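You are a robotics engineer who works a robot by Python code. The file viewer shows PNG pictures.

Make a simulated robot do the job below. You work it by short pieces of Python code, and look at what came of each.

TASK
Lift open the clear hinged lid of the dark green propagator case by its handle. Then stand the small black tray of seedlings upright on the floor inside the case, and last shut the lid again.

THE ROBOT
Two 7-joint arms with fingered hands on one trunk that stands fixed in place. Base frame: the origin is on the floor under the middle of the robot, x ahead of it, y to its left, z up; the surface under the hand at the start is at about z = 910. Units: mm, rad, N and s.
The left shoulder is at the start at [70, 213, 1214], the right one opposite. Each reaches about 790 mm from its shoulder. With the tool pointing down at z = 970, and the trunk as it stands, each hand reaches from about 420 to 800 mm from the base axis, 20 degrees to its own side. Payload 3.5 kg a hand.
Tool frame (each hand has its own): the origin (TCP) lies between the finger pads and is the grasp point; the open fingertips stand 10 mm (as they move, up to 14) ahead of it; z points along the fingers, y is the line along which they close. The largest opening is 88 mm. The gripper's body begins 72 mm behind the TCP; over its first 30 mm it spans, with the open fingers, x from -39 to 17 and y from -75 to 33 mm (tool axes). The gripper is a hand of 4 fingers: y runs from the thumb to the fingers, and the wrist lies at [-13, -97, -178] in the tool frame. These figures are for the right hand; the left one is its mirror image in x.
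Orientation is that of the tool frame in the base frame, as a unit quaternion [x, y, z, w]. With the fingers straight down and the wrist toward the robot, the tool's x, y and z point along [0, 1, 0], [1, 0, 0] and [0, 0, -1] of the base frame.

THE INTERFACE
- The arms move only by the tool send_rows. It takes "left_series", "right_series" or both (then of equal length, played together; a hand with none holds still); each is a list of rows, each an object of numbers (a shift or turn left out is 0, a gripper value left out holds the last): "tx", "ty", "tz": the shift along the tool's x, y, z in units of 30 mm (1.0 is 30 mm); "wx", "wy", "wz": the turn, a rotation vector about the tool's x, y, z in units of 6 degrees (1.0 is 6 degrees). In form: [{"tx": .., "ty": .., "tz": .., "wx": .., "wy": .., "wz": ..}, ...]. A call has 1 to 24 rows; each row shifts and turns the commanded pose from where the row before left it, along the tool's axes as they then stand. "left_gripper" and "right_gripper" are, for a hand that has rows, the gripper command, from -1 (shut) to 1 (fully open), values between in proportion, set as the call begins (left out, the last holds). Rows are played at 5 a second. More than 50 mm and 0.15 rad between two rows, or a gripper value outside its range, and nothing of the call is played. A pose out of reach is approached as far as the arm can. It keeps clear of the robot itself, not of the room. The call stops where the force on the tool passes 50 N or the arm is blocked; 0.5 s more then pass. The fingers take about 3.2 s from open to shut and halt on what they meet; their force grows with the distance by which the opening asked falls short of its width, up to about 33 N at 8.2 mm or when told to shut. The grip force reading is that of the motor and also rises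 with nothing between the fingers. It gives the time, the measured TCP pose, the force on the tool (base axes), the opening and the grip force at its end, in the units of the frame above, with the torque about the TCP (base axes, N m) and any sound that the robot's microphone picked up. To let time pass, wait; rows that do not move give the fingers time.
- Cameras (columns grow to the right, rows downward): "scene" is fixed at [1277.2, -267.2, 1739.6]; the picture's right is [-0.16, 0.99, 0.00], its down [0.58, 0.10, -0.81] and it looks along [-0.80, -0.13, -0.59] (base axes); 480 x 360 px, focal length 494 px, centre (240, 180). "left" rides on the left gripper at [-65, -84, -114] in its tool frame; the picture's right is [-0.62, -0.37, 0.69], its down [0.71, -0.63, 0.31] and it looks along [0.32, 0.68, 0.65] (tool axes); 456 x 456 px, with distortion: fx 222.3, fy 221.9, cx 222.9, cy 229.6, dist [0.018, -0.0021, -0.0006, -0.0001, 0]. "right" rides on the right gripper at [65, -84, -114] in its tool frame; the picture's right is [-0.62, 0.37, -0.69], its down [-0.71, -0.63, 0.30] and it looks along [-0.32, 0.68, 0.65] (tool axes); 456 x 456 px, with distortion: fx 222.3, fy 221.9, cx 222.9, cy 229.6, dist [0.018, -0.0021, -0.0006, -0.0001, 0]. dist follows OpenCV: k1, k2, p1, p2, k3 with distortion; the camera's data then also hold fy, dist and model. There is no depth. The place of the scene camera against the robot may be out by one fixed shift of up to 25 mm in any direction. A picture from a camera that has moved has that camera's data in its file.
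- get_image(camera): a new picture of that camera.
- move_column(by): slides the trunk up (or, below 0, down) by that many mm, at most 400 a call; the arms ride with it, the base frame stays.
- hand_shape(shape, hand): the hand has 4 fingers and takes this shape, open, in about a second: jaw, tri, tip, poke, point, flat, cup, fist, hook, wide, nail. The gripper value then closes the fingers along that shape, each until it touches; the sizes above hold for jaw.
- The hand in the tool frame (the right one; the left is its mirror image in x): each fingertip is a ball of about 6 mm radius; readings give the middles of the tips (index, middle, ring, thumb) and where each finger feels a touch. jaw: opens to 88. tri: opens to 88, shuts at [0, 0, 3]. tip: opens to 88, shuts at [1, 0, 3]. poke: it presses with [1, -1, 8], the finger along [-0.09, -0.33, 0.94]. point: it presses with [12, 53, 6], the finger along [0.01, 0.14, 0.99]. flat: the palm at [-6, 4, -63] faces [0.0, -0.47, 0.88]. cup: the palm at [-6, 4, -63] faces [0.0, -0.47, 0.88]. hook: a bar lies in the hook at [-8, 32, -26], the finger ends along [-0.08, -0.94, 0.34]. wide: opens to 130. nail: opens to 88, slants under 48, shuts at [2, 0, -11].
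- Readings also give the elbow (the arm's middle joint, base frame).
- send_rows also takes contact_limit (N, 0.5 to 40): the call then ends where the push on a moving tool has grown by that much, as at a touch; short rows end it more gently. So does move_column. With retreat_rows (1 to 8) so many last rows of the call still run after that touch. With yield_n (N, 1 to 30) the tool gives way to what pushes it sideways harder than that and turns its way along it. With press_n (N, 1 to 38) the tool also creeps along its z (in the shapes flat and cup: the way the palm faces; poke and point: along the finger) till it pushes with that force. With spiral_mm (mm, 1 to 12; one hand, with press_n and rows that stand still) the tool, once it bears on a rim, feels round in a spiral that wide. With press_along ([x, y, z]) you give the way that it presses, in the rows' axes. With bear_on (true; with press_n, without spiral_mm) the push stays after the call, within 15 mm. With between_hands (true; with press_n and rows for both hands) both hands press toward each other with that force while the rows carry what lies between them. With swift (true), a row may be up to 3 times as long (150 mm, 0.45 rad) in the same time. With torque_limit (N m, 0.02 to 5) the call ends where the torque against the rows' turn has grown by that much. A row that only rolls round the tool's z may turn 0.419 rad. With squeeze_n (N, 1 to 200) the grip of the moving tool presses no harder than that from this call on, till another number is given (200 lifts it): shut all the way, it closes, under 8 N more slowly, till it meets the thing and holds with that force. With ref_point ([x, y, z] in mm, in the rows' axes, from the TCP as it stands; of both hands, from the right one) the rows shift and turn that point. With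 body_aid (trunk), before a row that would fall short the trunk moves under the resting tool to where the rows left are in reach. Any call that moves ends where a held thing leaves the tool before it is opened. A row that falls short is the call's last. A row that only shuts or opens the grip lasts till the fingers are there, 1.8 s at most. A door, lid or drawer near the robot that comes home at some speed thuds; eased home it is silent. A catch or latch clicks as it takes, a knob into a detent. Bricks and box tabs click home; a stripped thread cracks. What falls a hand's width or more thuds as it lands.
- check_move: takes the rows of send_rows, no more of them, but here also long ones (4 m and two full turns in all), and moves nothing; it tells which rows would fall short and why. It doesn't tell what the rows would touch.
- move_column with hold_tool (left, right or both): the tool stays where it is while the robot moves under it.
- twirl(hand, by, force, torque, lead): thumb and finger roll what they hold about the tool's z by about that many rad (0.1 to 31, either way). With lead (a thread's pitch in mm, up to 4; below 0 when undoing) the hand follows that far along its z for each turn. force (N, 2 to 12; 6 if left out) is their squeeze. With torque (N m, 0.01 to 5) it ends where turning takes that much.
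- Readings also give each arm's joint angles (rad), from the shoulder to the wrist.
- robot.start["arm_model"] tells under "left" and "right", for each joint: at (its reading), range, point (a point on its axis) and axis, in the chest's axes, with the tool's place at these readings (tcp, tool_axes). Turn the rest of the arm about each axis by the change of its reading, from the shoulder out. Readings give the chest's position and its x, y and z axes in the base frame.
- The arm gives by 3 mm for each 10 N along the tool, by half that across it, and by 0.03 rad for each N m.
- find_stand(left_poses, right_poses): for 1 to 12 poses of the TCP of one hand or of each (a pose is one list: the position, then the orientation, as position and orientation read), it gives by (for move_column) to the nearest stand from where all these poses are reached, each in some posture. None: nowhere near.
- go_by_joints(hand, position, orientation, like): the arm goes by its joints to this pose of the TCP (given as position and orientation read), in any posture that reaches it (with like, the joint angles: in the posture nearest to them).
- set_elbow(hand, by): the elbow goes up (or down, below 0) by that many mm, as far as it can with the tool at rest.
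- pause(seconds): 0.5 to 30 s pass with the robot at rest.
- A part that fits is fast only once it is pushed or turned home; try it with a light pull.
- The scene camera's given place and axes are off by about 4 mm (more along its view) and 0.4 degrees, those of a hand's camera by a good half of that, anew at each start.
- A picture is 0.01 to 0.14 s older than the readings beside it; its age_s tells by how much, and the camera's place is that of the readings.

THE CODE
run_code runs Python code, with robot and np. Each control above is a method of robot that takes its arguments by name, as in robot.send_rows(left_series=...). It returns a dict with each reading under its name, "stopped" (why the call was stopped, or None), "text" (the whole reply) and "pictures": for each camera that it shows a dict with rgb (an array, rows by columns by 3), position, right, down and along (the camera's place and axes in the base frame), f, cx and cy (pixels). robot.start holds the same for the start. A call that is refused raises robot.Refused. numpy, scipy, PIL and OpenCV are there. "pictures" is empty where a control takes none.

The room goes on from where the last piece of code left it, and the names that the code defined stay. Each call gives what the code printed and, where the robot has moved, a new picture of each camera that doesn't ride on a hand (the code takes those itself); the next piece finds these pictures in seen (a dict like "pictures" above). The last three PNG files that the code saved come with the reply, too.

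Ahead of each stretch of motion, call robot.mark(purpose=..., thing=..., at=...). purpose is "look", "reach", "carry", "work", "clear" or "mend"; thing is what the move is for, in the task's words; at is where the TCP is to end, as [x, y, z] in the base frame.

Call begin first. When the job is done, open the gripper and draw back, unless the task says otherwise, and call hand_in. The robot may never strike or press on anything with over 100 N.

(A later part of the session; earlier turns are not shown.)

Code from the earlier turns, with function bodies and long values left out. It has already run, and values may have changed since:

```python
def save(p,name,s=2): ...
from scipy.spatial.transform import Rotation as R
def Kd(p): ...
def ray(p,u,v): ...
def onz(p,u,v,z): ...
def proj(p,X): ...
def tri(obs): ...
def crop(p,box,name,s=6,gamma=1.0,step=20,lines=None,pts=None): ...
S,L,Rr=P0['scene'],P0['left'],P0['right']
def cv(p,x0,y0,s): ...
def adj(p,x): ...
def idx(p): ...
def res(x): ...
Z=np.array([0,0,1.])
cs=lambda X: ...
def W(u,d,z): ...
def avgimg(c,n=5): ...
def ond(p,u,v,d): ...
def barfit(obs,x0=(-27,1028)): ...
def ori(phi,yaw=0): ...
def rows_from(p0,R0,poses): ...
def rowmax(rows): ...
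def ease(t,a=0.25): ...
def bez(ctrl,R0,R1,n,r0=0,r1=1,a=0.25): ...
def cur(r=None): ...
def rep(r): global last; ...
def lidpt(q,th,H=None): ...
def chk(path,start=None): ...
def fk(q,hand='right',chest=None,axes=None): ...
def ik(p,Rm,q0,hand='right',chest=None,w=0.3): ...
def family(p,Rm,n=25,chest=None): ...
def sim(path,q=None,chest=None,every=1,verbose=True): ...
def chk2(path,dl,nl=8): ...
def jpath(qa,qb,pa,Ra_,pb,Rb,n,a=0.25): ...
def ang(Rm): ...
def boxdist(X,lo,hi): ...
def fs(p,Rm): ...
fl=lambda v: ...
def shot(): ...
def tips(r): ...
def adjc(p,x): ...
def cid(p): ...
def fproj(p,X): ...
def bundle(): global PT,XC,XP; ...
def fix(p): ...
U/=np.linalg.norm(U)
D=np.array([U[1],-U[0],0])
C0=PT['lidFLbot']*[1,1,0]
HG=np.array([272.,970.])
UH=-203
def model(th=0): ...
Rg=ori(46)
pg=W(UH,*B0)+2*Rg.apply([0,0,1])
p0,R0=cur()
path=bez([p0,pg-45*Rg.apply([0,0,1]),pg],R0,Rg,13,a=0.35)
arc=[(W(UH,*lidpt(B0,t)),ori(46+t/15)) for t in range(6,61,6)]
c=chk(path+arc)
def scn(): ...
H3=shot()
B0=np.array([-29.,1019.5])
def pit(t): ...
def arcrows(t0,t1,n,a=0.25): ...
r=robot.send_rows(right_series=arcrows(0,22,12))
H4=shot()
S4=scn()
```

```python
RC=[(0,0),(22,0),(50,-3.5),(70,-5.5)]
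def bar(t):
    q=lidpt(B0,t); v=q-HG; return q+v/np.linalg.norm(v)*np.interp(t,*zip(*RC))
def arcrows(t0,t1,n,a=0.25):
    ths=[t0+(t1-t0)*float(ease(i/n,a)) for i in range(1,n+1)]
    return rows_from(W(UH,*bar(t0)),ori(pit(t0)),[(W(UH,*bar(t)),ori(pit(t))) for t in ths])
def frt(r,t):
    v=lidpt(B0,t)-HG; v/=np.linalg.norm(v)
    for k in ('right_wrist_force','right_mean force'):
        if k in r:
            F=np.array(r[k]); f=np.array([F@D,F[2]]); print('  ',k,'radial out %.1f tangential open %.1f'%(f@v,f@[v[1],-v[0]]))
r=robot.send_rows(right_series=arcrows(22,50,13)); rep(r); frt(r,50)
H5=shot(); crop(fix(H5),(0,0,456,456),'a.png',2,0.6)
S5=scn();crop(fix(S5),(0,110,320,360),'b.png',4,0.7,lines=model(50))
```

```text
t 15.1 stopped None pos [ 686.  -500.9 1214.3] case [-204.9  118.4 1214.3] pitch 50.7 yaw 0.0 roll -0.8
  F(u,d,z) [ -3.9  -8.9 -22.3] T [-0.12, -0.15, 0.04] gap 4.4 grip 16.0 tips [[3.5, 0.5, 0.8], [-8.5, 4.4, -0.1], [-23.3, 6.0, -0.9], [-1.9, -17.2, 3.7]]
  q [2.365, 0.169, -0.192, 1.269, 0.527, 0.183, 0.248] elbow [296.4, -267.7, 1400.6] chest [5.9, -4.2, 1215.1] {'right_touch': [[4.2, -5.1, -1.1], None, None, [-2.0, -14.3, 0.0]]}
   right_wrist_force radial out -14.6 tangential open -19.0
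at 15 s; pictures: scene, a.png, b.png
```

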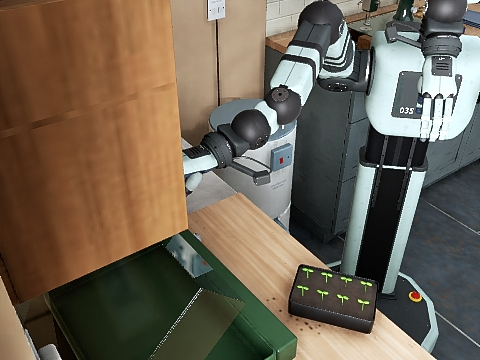

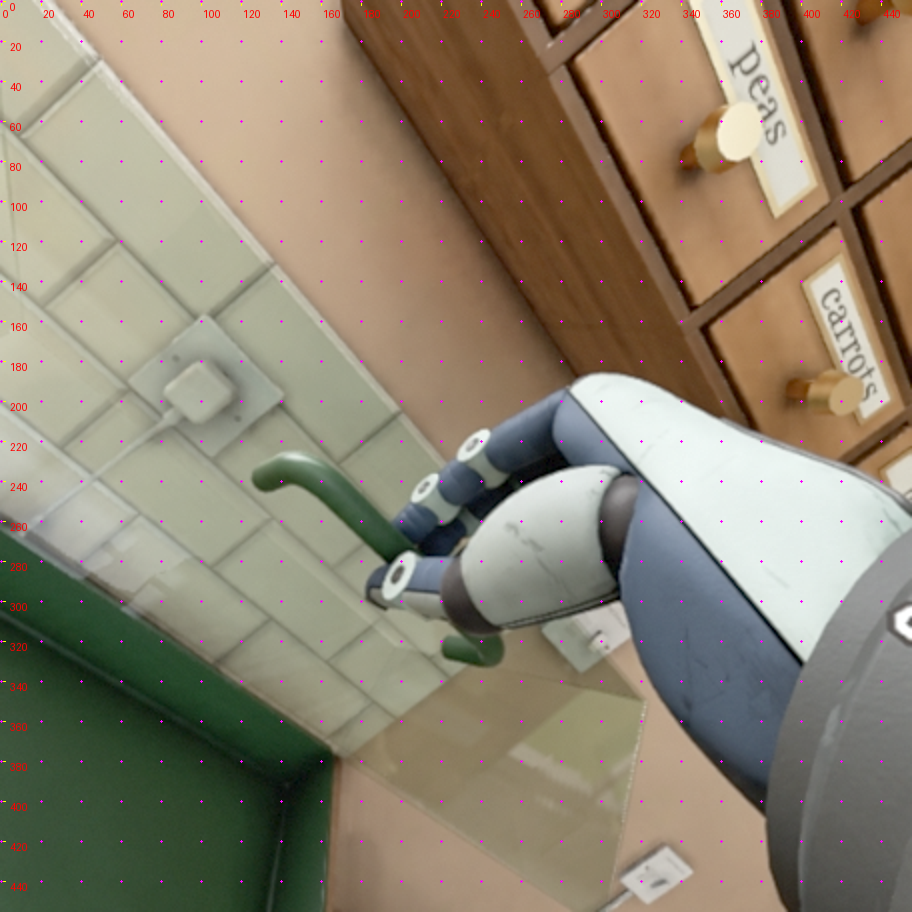

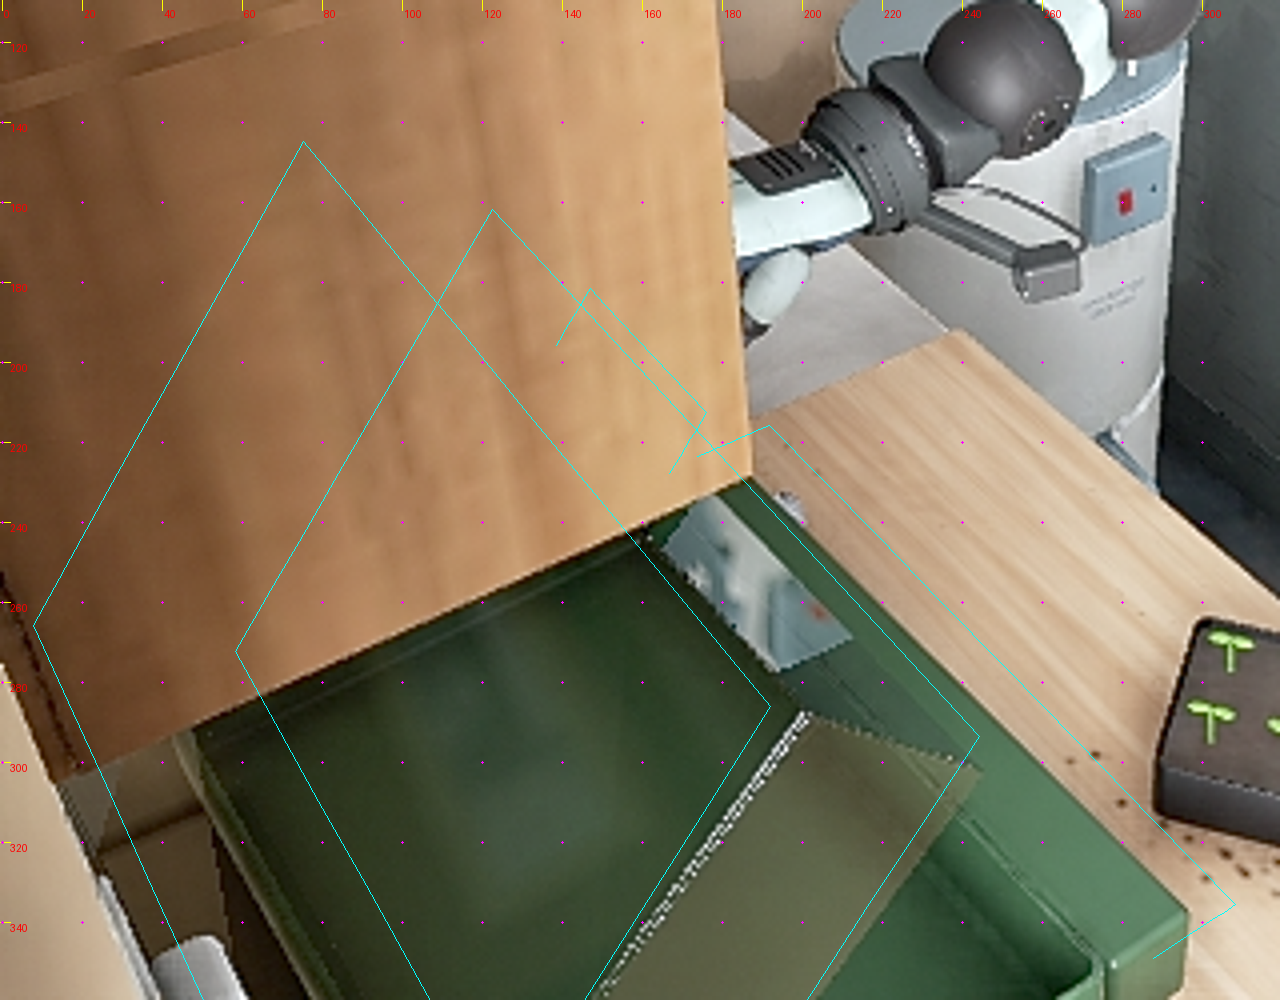

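```python
print(r['text'][-900:])
def lshot():
    p=robot.get_image(camera='left')['pictures']['left']; p['isleft']=True; return p
L5=lshot()
crop(fix(L5),(256,0,456,280),'a.png',5,0.6,lines=model(0)[1:2]+model(0)[3:])
crop(avgimg('scene',3),(0,220,160,360),'b.png',8,0.45)
crop(avgimg('scene',3),(140,210,320,360),'c.png',7,0.5)
```

```text
.4, 49.1, 2.3], [9.2, 49.4, 2.6], [23.0, 50.0, -0.5], [0.9, -49.9, 0.5]]
left_joint angles: [2.819, -0.187, 1.026, 1.367, 1.028, -0.705, 0.014]
left_elbow: [174.0, 137.5, 1480.4]
right_position: [686.0, -500.9, 1214.3]
right_orientation: [0.87, 0.361, 0.122, 0.313]
right_wrist_force: [-9.0, 3.6, -22.3]
right_wrist_torque: [-0.12, -0.15, 0.04]
right_finger_gap: 4.4
right_grasp_force: 16.0
right_shape: jaw
right_fingertips: [[3.5, 0.5, 0.8], [-8.5, 4.4, -0.1], [-23.3, 6.0, -0.9], [-1.9, -17.2, 3.7]]
right_touch: [[4.2, -5.1, -1.1], -, -, [-2.0, -14.3, 0.0]]
right_joint angles: [2.365, 0.169, -0.192, 1.269, 0.527, 0.183, 0.248]
right_elbow: [296.4, -267.7, 1400.6]
right joints allow a turn about the tool's z of: [0.698, -1.571]
trunk travel left (down, up): [-777.0, 63.0]
chest position: [5.9, -4.2, 1215.1]
chest axes: [[1.0, -0.0004, -0.0046], [0.0004, 1.0, 0.0034], [0.0046, -0.0034, 1.0]]
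at 15 s; pictures: a.png, b.png, c.png
```

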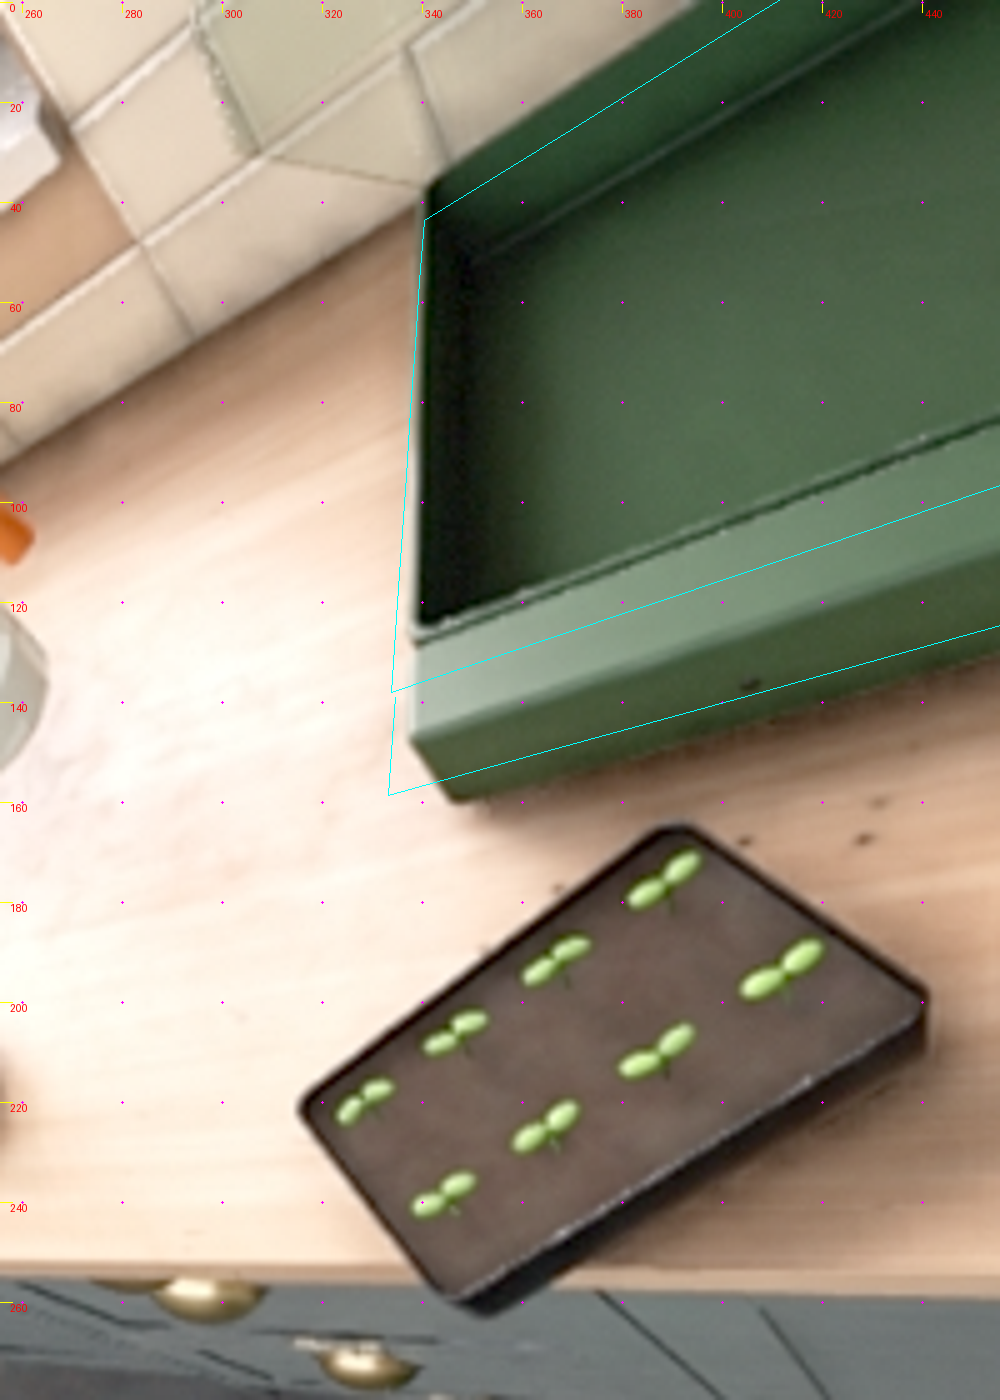

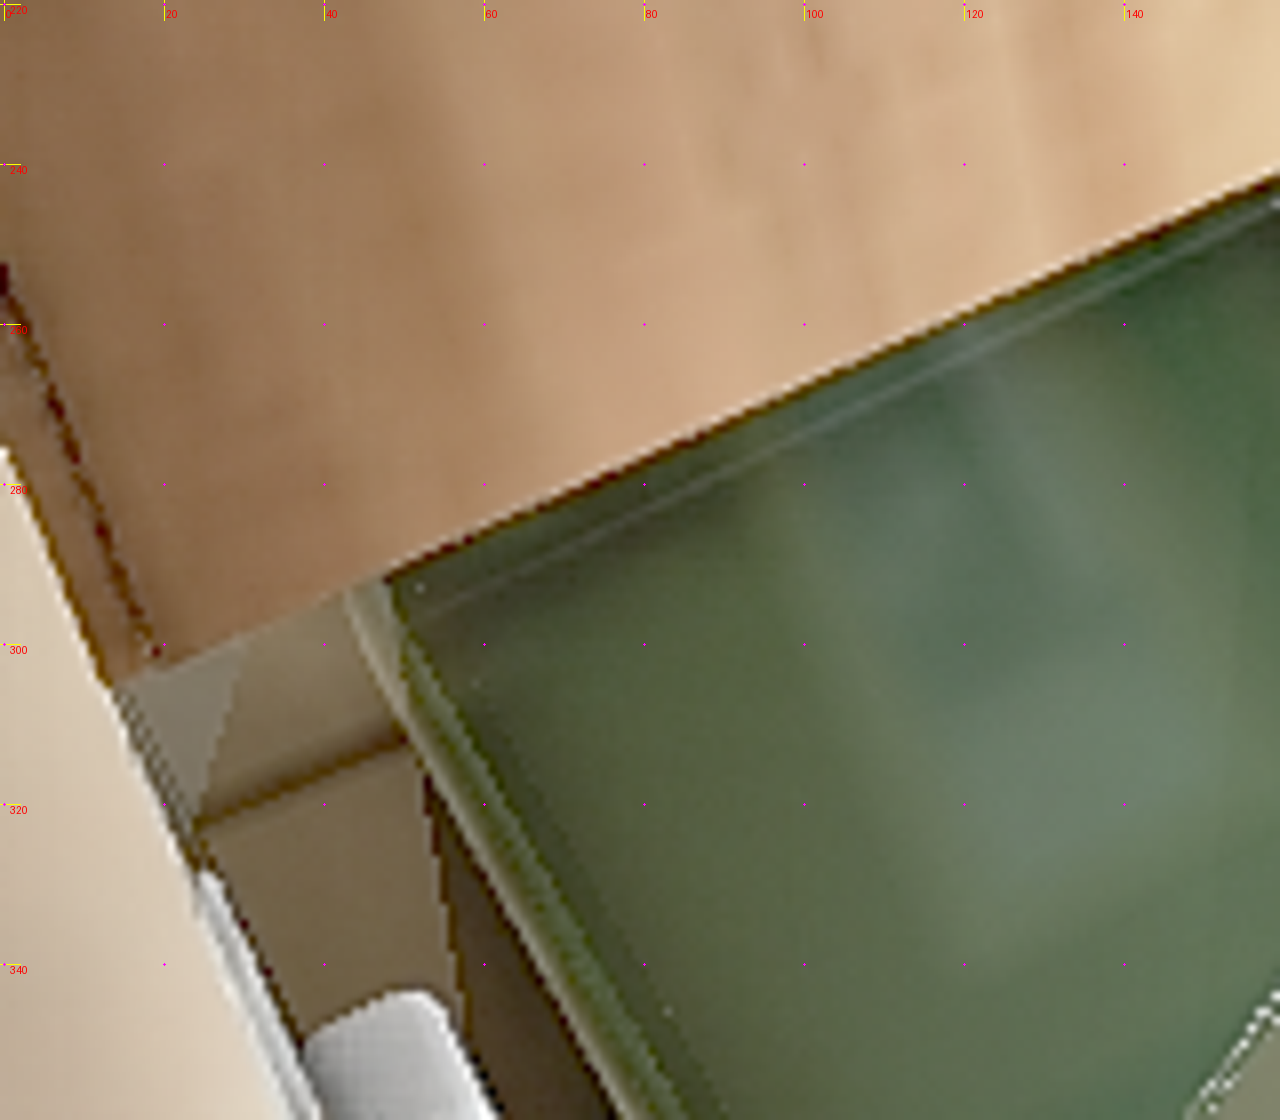

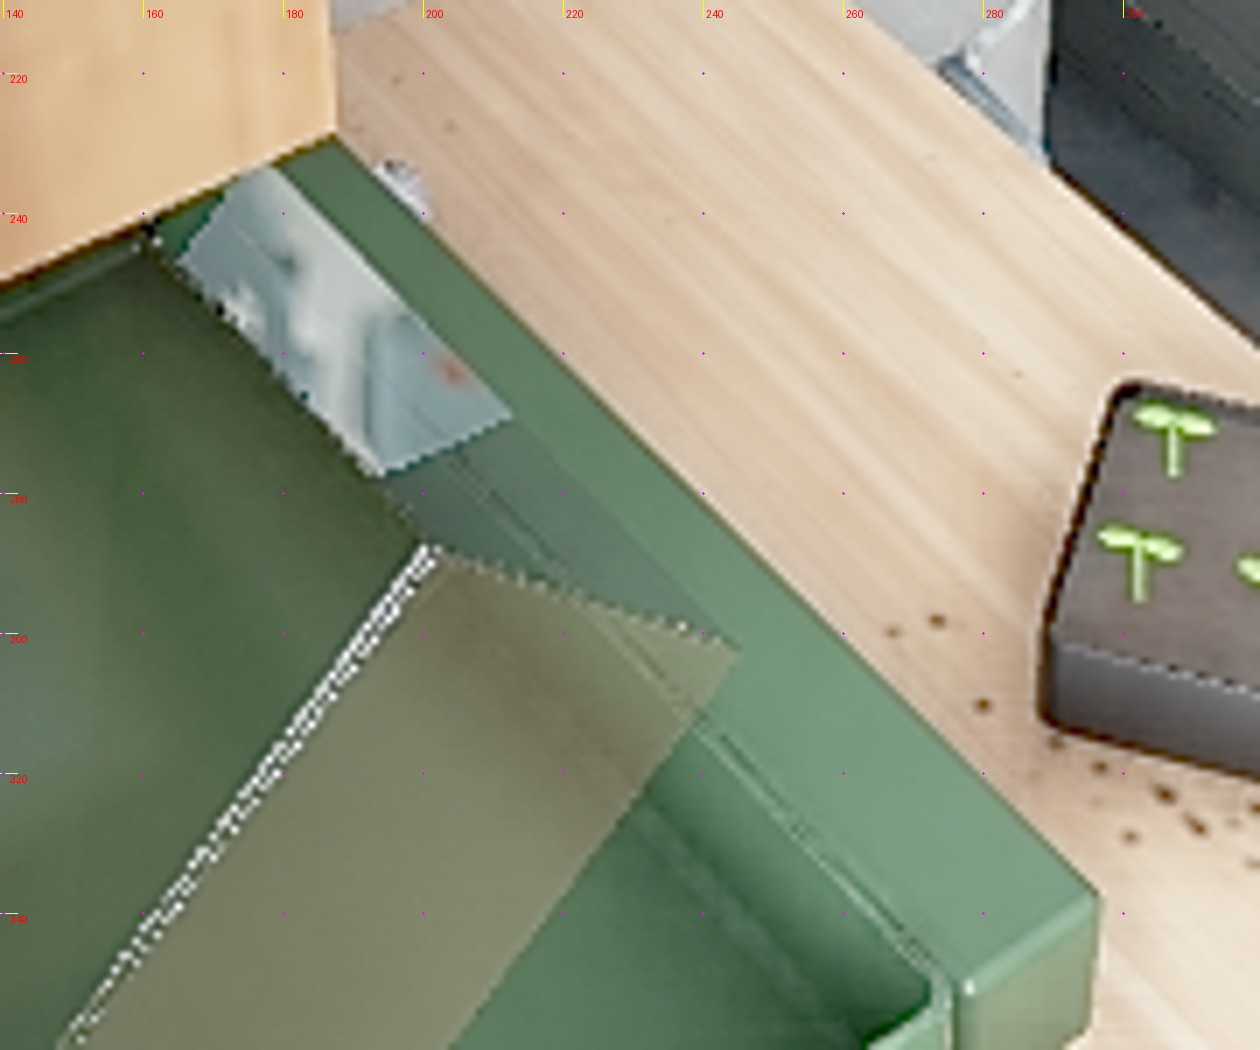

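```python
l5=cv(fix(L5),256,0,5); s5=cv(fix(S),140,210,7); h5=cv(fix(H5),0,0,2)
def T(*o): X,e=tri(list(o)); return cs(X),e
print('panelFLtop',T(l5(409,737),s5(1094,893)))
print('panelFLbot',T(l5(455,802),s5(1088,1028)))
print('rimFL',T(l5(414,633),s5(945,985)))
def onu(p,u,v,uu):
    o,r=ray(p,u,v); return o+r*(uu-(o-C0)@U)/(r@U)
print('baseBL',cs(onz(*l5(426,188),970)),'baseBR',cs(onz(*h5(333,752),970)))
for uu in (0,-3,-6): print(uu,'lid FL top',cs(onu(*s5(428,548),uu)),'lid FL bot',cs(onu(*s5(738,650),uu)),'lid BL top',cs(onu(*l5(250,155),uu)))
print('lidFRtop',cs(onu(*h5(645,700),-418)))
p,Rm=cur(); b=cs(p+Rm.apply([0,-9.5,-3])); print('bar',b)
```

```text
panelFLtop (array([ -8.6, -25.8, 970.3]), [[0.1, -0.1], [0.1, 0.1]])
panelFLbot (array([ -7.9, -26.1, 913.3]), [[-0.6, 0.5], [-0.7, -0.3]])
rimFL (array([ -8.6,  24.3, 972.9]), [[-0.1, 0.1], [-0.2, -0.0]])
baseBL [  0.1 293.4 970. ] baseBR [-410.8  306.7  970. ]
0 lid FL top [   0.   167.9 1236.8] lid FL bot [   0.    96.1 1158.4] lid BL top [  -0.   122.3 1132. ]
-3 lid FL top [  -3.   166.2 1232.9] lid FL bot [  -3.    93.9 1154. ] lid BL top [  -3.   113.7 1136.7]
-6 lid FL top [  -6.   164.6 1229.1] lid FL bot [  -6.    91.7 1149.5] lid BL top [  -6.   105.1 1141.5]
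lidFRtop [-418.   180.4 1231.6]
bar [-205.   109.1 1210.6]
at 15 s; pictures: none, as the robot has not moved
```

```python
def shift(du,dd,dz,n,rest=0,a=0.25,dpitch=0):
    p,Rm=cur(); v=du*U+dd*D+dz*Z
    R1=R.from_rotvec(-U*np.radians(dpitch)*-1)*Rm
    return rows_from(p,Rm,bez([p,p+v],Rm,R1,n,a=a))+[{'tx':0.0}]*rest
print(ang(R.from_rotvec(U*np.radians(5))*ori(40)))
robot.mark(purpose='mend',thing='propagator case',at=fl(W(-204,106,1204)))
r=robot.send_rows(right_series=shift(-1,-13,-21,6,rest=3)); rep(r); frt(r,41)
H6=shot(); crop(fix(H6),(0,0,456,456),'a.png',2,0.6)
S6=scn();crop(S6,(140,210,320,360),'c.png',7,0.5)
L6=lshot();crop(L6,(256,0,456,200),'b.png',5,0.6)
```

```text
[45. -0. -0.]
t 17.0 stopped None pos [ 679.6 -493.4 1207.2] case [-204.2  108.5 1207.2] pitch 49.2 yaw 0.0 roll -0.4
  F(u,d,z) [-2.7  4.  -4.1] T [-0.08, 0.03, 0.04] gap 4.7 grip 16.7 tips [[3.3, 5.4, -0.2], [-9.1, 5.9, 1.2], [-22.7, 5.5, 0.1], [-2.8, -9.7, 2.9]]
  q [2.375, 0.161, -0.183, 1.34, 0.552, 0.257, 0.291] elbow [290.7, -265.3, 1402.5] chest [4.5, -3.1, 1214.3] {'right_touch': [[3.8, 1.5, -0.7], [-9.2, 2.0, -0.5], [-23.4, 3.0, -0.9], [-1.8, -7.2, -2.1]]}
   right_wrist_force radial out -5.7 tangential open 0.4
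   right_mean force radial out -5.3 tangential open -0.4
at 17 s; pictures: scene, a.png, c.png, b.png
```

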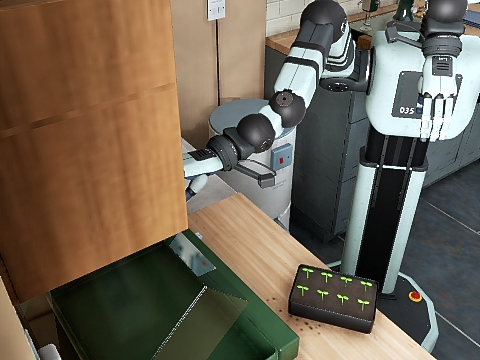

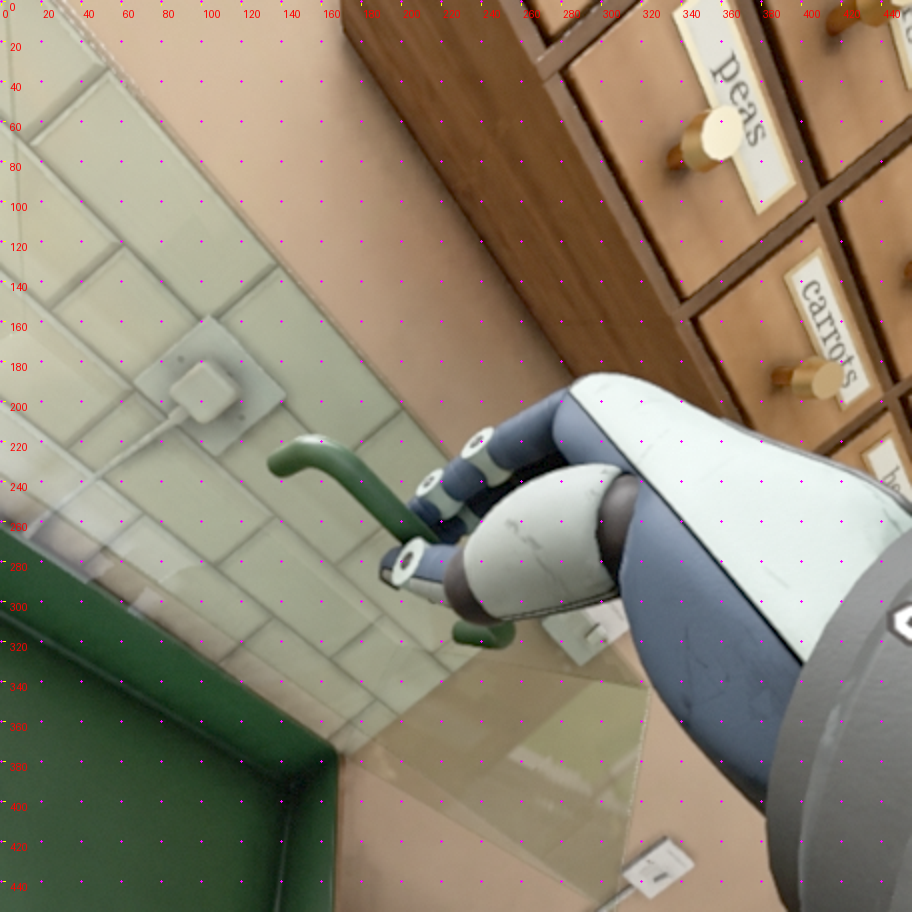

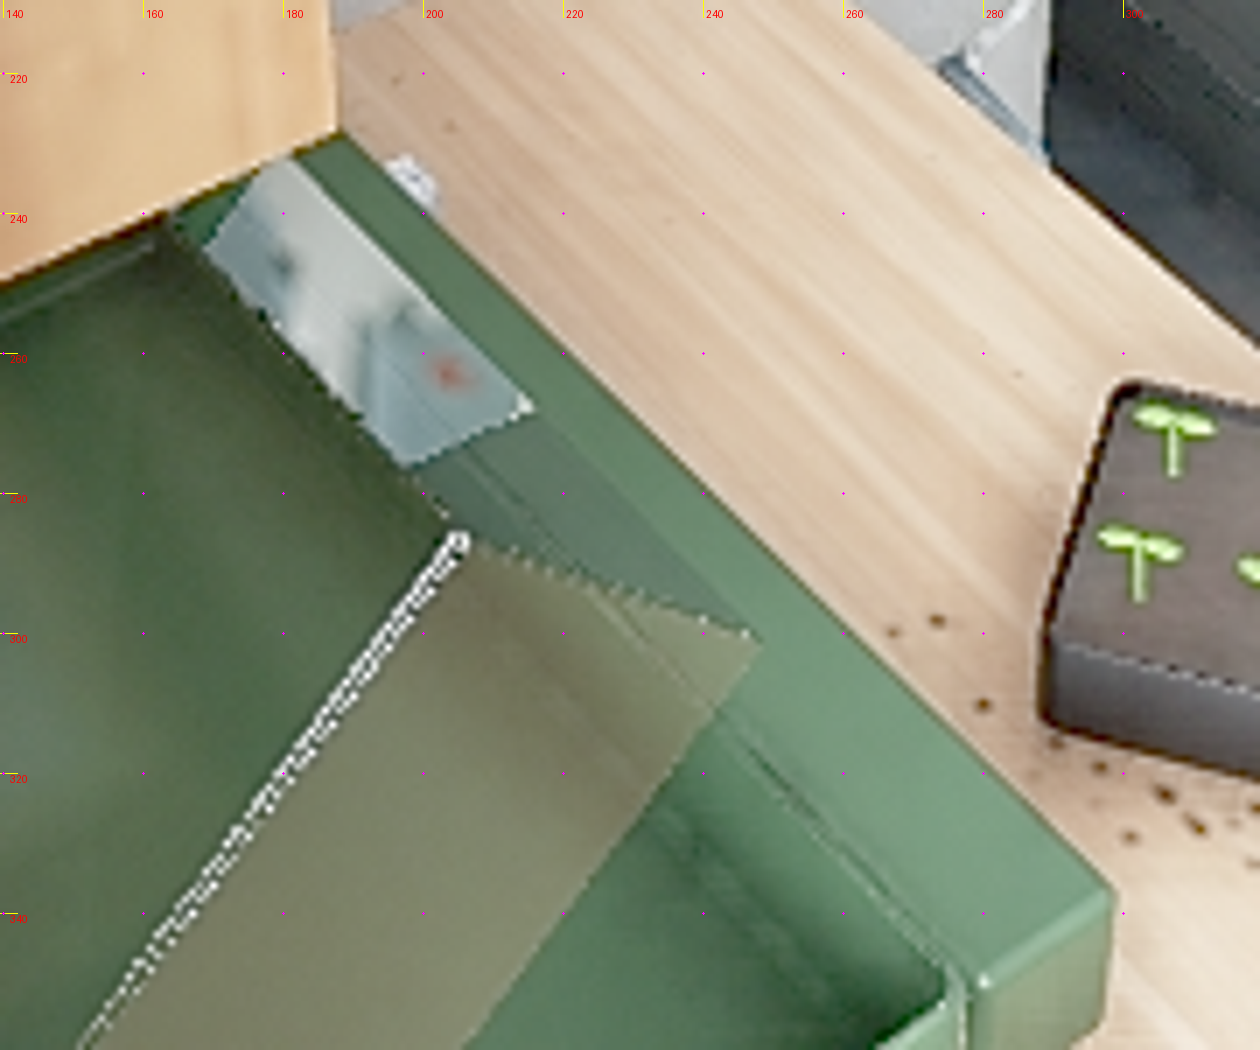

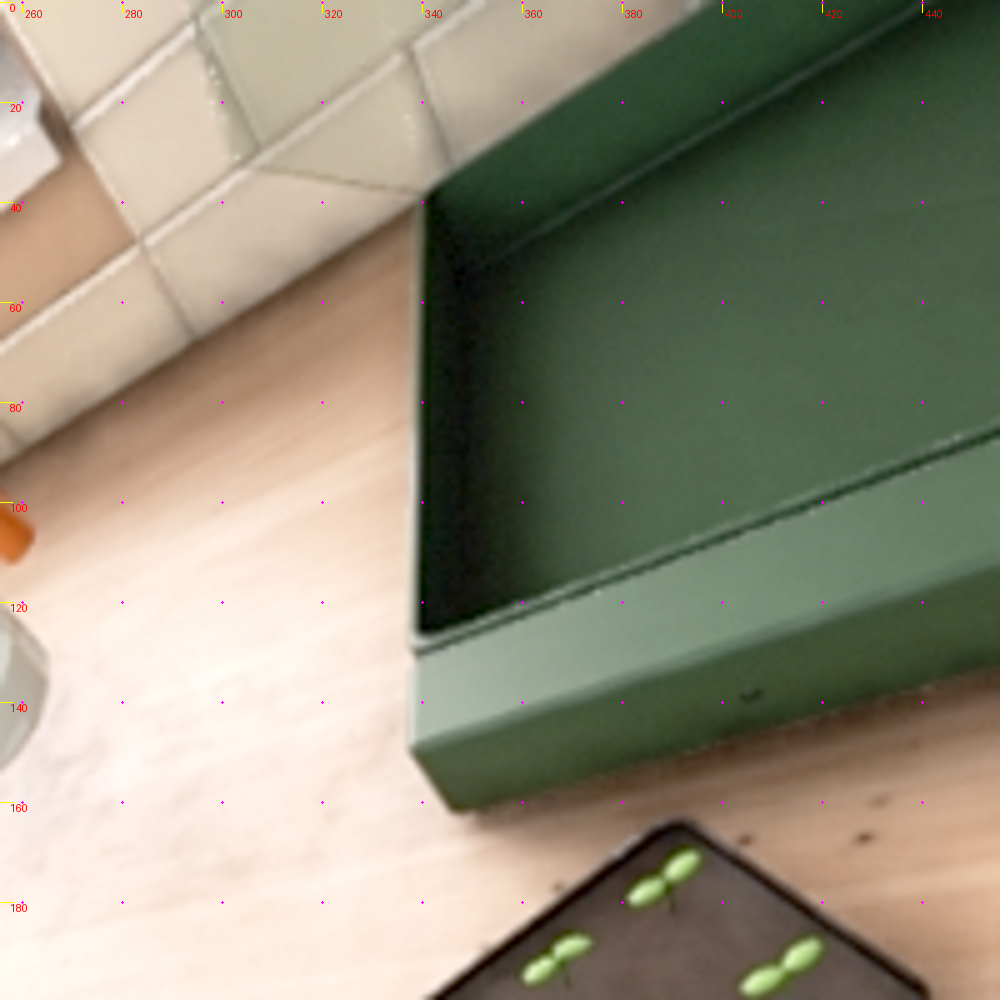

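```python
robot.mark(purpose='mend',thing='propagator case',at=fl(W(-201,82,1205)))
r=robot.send_rows(right_series=[{'tx':0.0}]+shift(3,-29,2,9,rest=2),right_gripper=-1,squeeze_n=27); rep(r); frt(r,41)
H7=shot(); crop(fix(H7),(0,0,456,456),'a.png',2,0.6)
S7=scn();crop(fix(S7),(140,190,320,360),'c.png',7,0.5,lines=model(41))
L7=lshot();crop(fix(L7),(256,0,456,200),'b.png',5,0.6,lines=model(0)[1:2]+model(0)[3:])
```

```text
t 19.7 stopped None pos [ 662.3 -471.3 1204.2] case [-200.9   80.6 1204.2] pitch 49.5 yaw 0.3 roll -0.2
  F(u,d,z) [-1.5  5.2 -9.1] T [-0.07, -0.03, 0.13] gap 3.2 grip 26.8 tips [[4.7, 3.2, 0.5], [-9.9, 4.8, 0.8], [-22.7, 5.5, 0.1], [-2.3, -8.1, 2.0]]
  q [2.445, 0.122, -0.155, 1.482, 0.602, 0.298, 0.346] elbow [278.4, -253.8, 1420.4] chest [6.8, -4.1, 1213.5] {'right_touch': [[4.2, 1.6, -2.4], [-9.9, 2.6, -0.9], [-23.7, 3.5, -2.3], [-1.6, -7.1, -3.5]]}
   right_wrist_force radial out -10.3 tangential open -1.8
   right_mean force radial out -10.7 tangential open -2.2
at 20 s; pictures: scene, a.png, c.png, b.png
```

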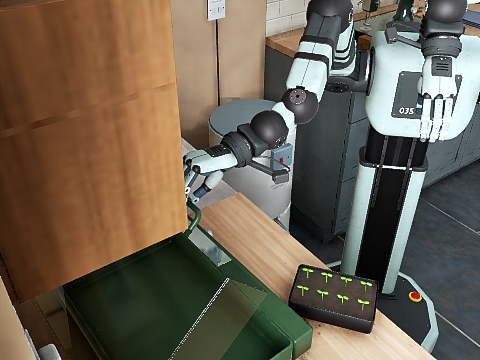

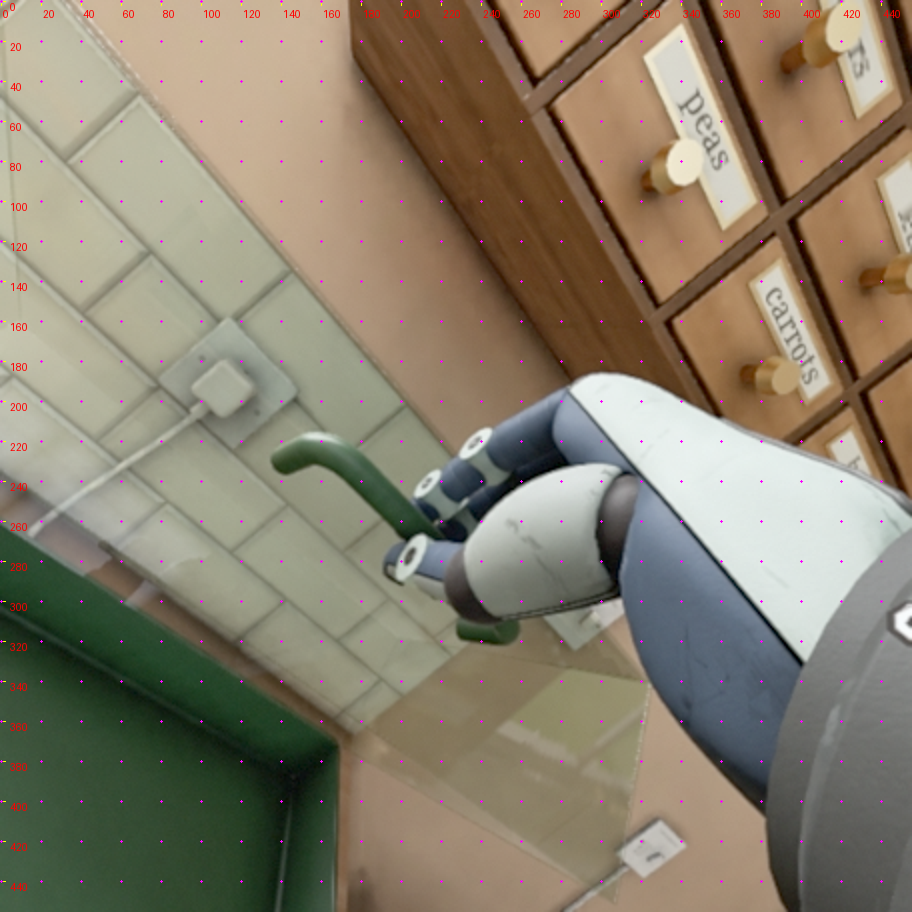

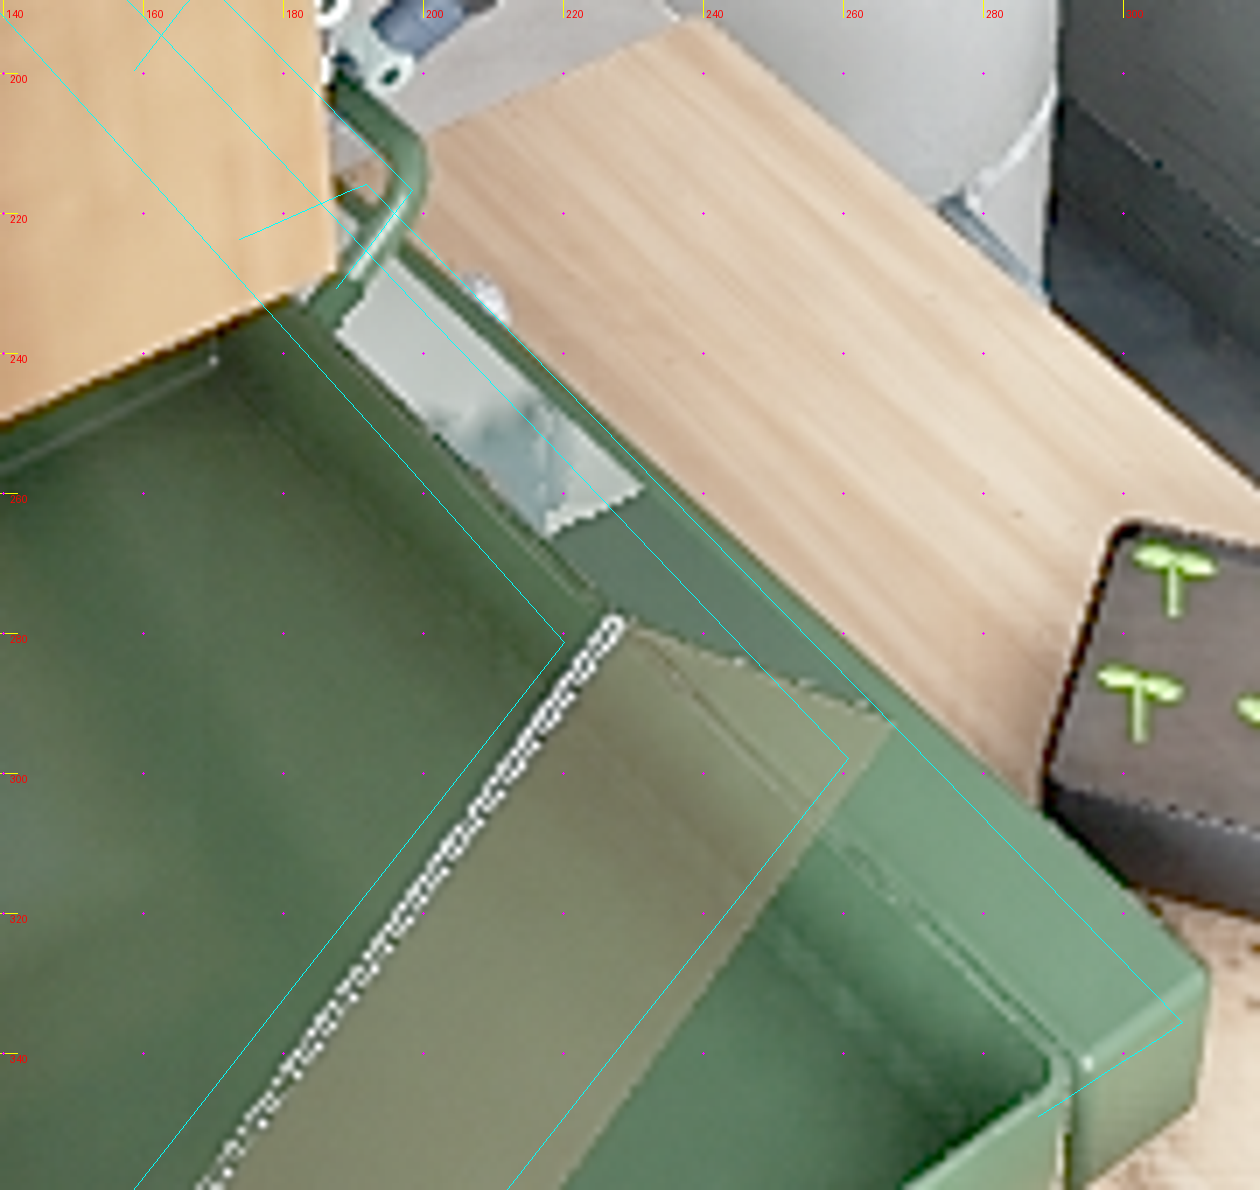

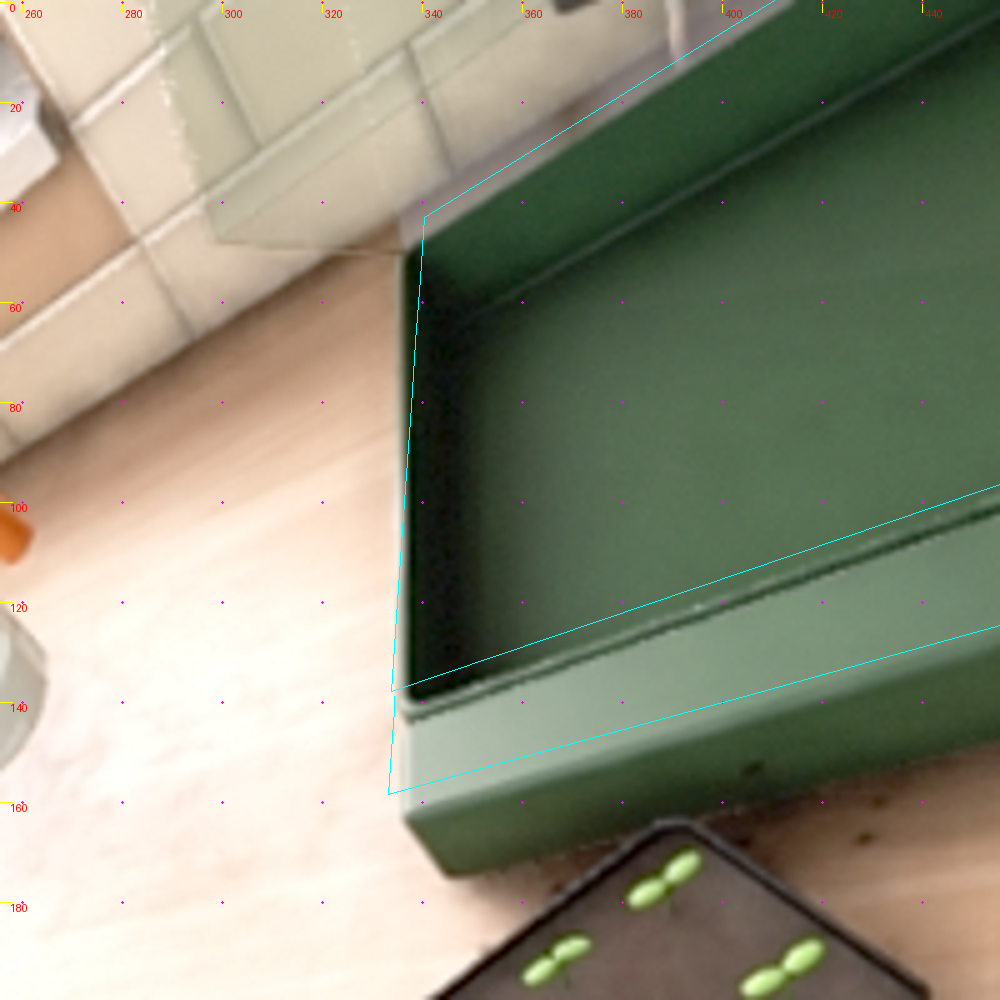

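```python
robot.mark(purpose='clear',thing='handle of the propagator lid',at=fl(W(-201,82,1204)))
r=robot.send_rows(right_series=shift(-0.5,3.5,-2,2)); rep(r); frt(r,41)
r=robot.send_rows(right_series=[{'tx':0.0}],right_gripper=-0.35); rep(r); frt(r,41)
H8=shot(); crop(fix(H8),(0,0,456,456),'a.png',2,0.6)
S8=scn();crop(fix(S8),(140,190,320,360),'c.png',7,0.5)
L8=lshot();crop(fix(L8),(256,0,456,280),'b.png',5,0.6)
```

```text
t 20.4 stopped None pos [ 662.8 -471.6 1204.2] case [-200.7   81.2 1204.2] pitch 49.4 yaw 0.3 roll -0.1
  F(u,d,z) [ 0.5  1.9 -8.5] T [-0.05, 0.0, 0.14] gap 3.0 grip 26.6 tips [[3.3, 1.8, 0.8], [-9.8, 3.8, 1.5], [-22.7, 5.5, 0.1], [-1.7, -7.7, 3.0]]
  q [2.436, 0.126, -0.157, 1.471, 0.597, 0.3, 0.344] elbow [278.3, -254.0, 1419.6] chest [6.7, -2.1, 1214.2] {'right_touch': [[3.7, 0.5, -3.3], [-11.4, 1.5, -1.7], [-24.6, 2.4, -2.2], [-1.5, -6.7, -3.8]]}
   right_wrist_force radial out -7.8 tangential open -4.0
t 22.5 stopped None pos [ 661.5 -472.1 1204.4] case [-202.    80.7 1204.4] pitch 49.5 yaw -0.2 roll -0.2
  F(u,d,z) [-0.5 -0.5  0. ] T [0.04, 0.0, -0.02] gap 28.0 grip 0.2 tips [[5.1, 20.0, 3.2], [-9.6, 20.4, 2.6], [-24.0, 21.7, -0.3], [-0.4, -21.3, 3.2]]
  q [2.429, 0.122, -0.154, 1.463, 0.609, 0.29, 0.349] elbow [285.3, -252.2, 1418.1] chest [3.8, -3.1, 1215.0] {}
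   right_wrist_force radial out 0.3 tangential open -0.4
   right_mean force radial out -1.5 tangential open -0.6
at 23 s; pictures: scene, a.png, c.png, b.png
```

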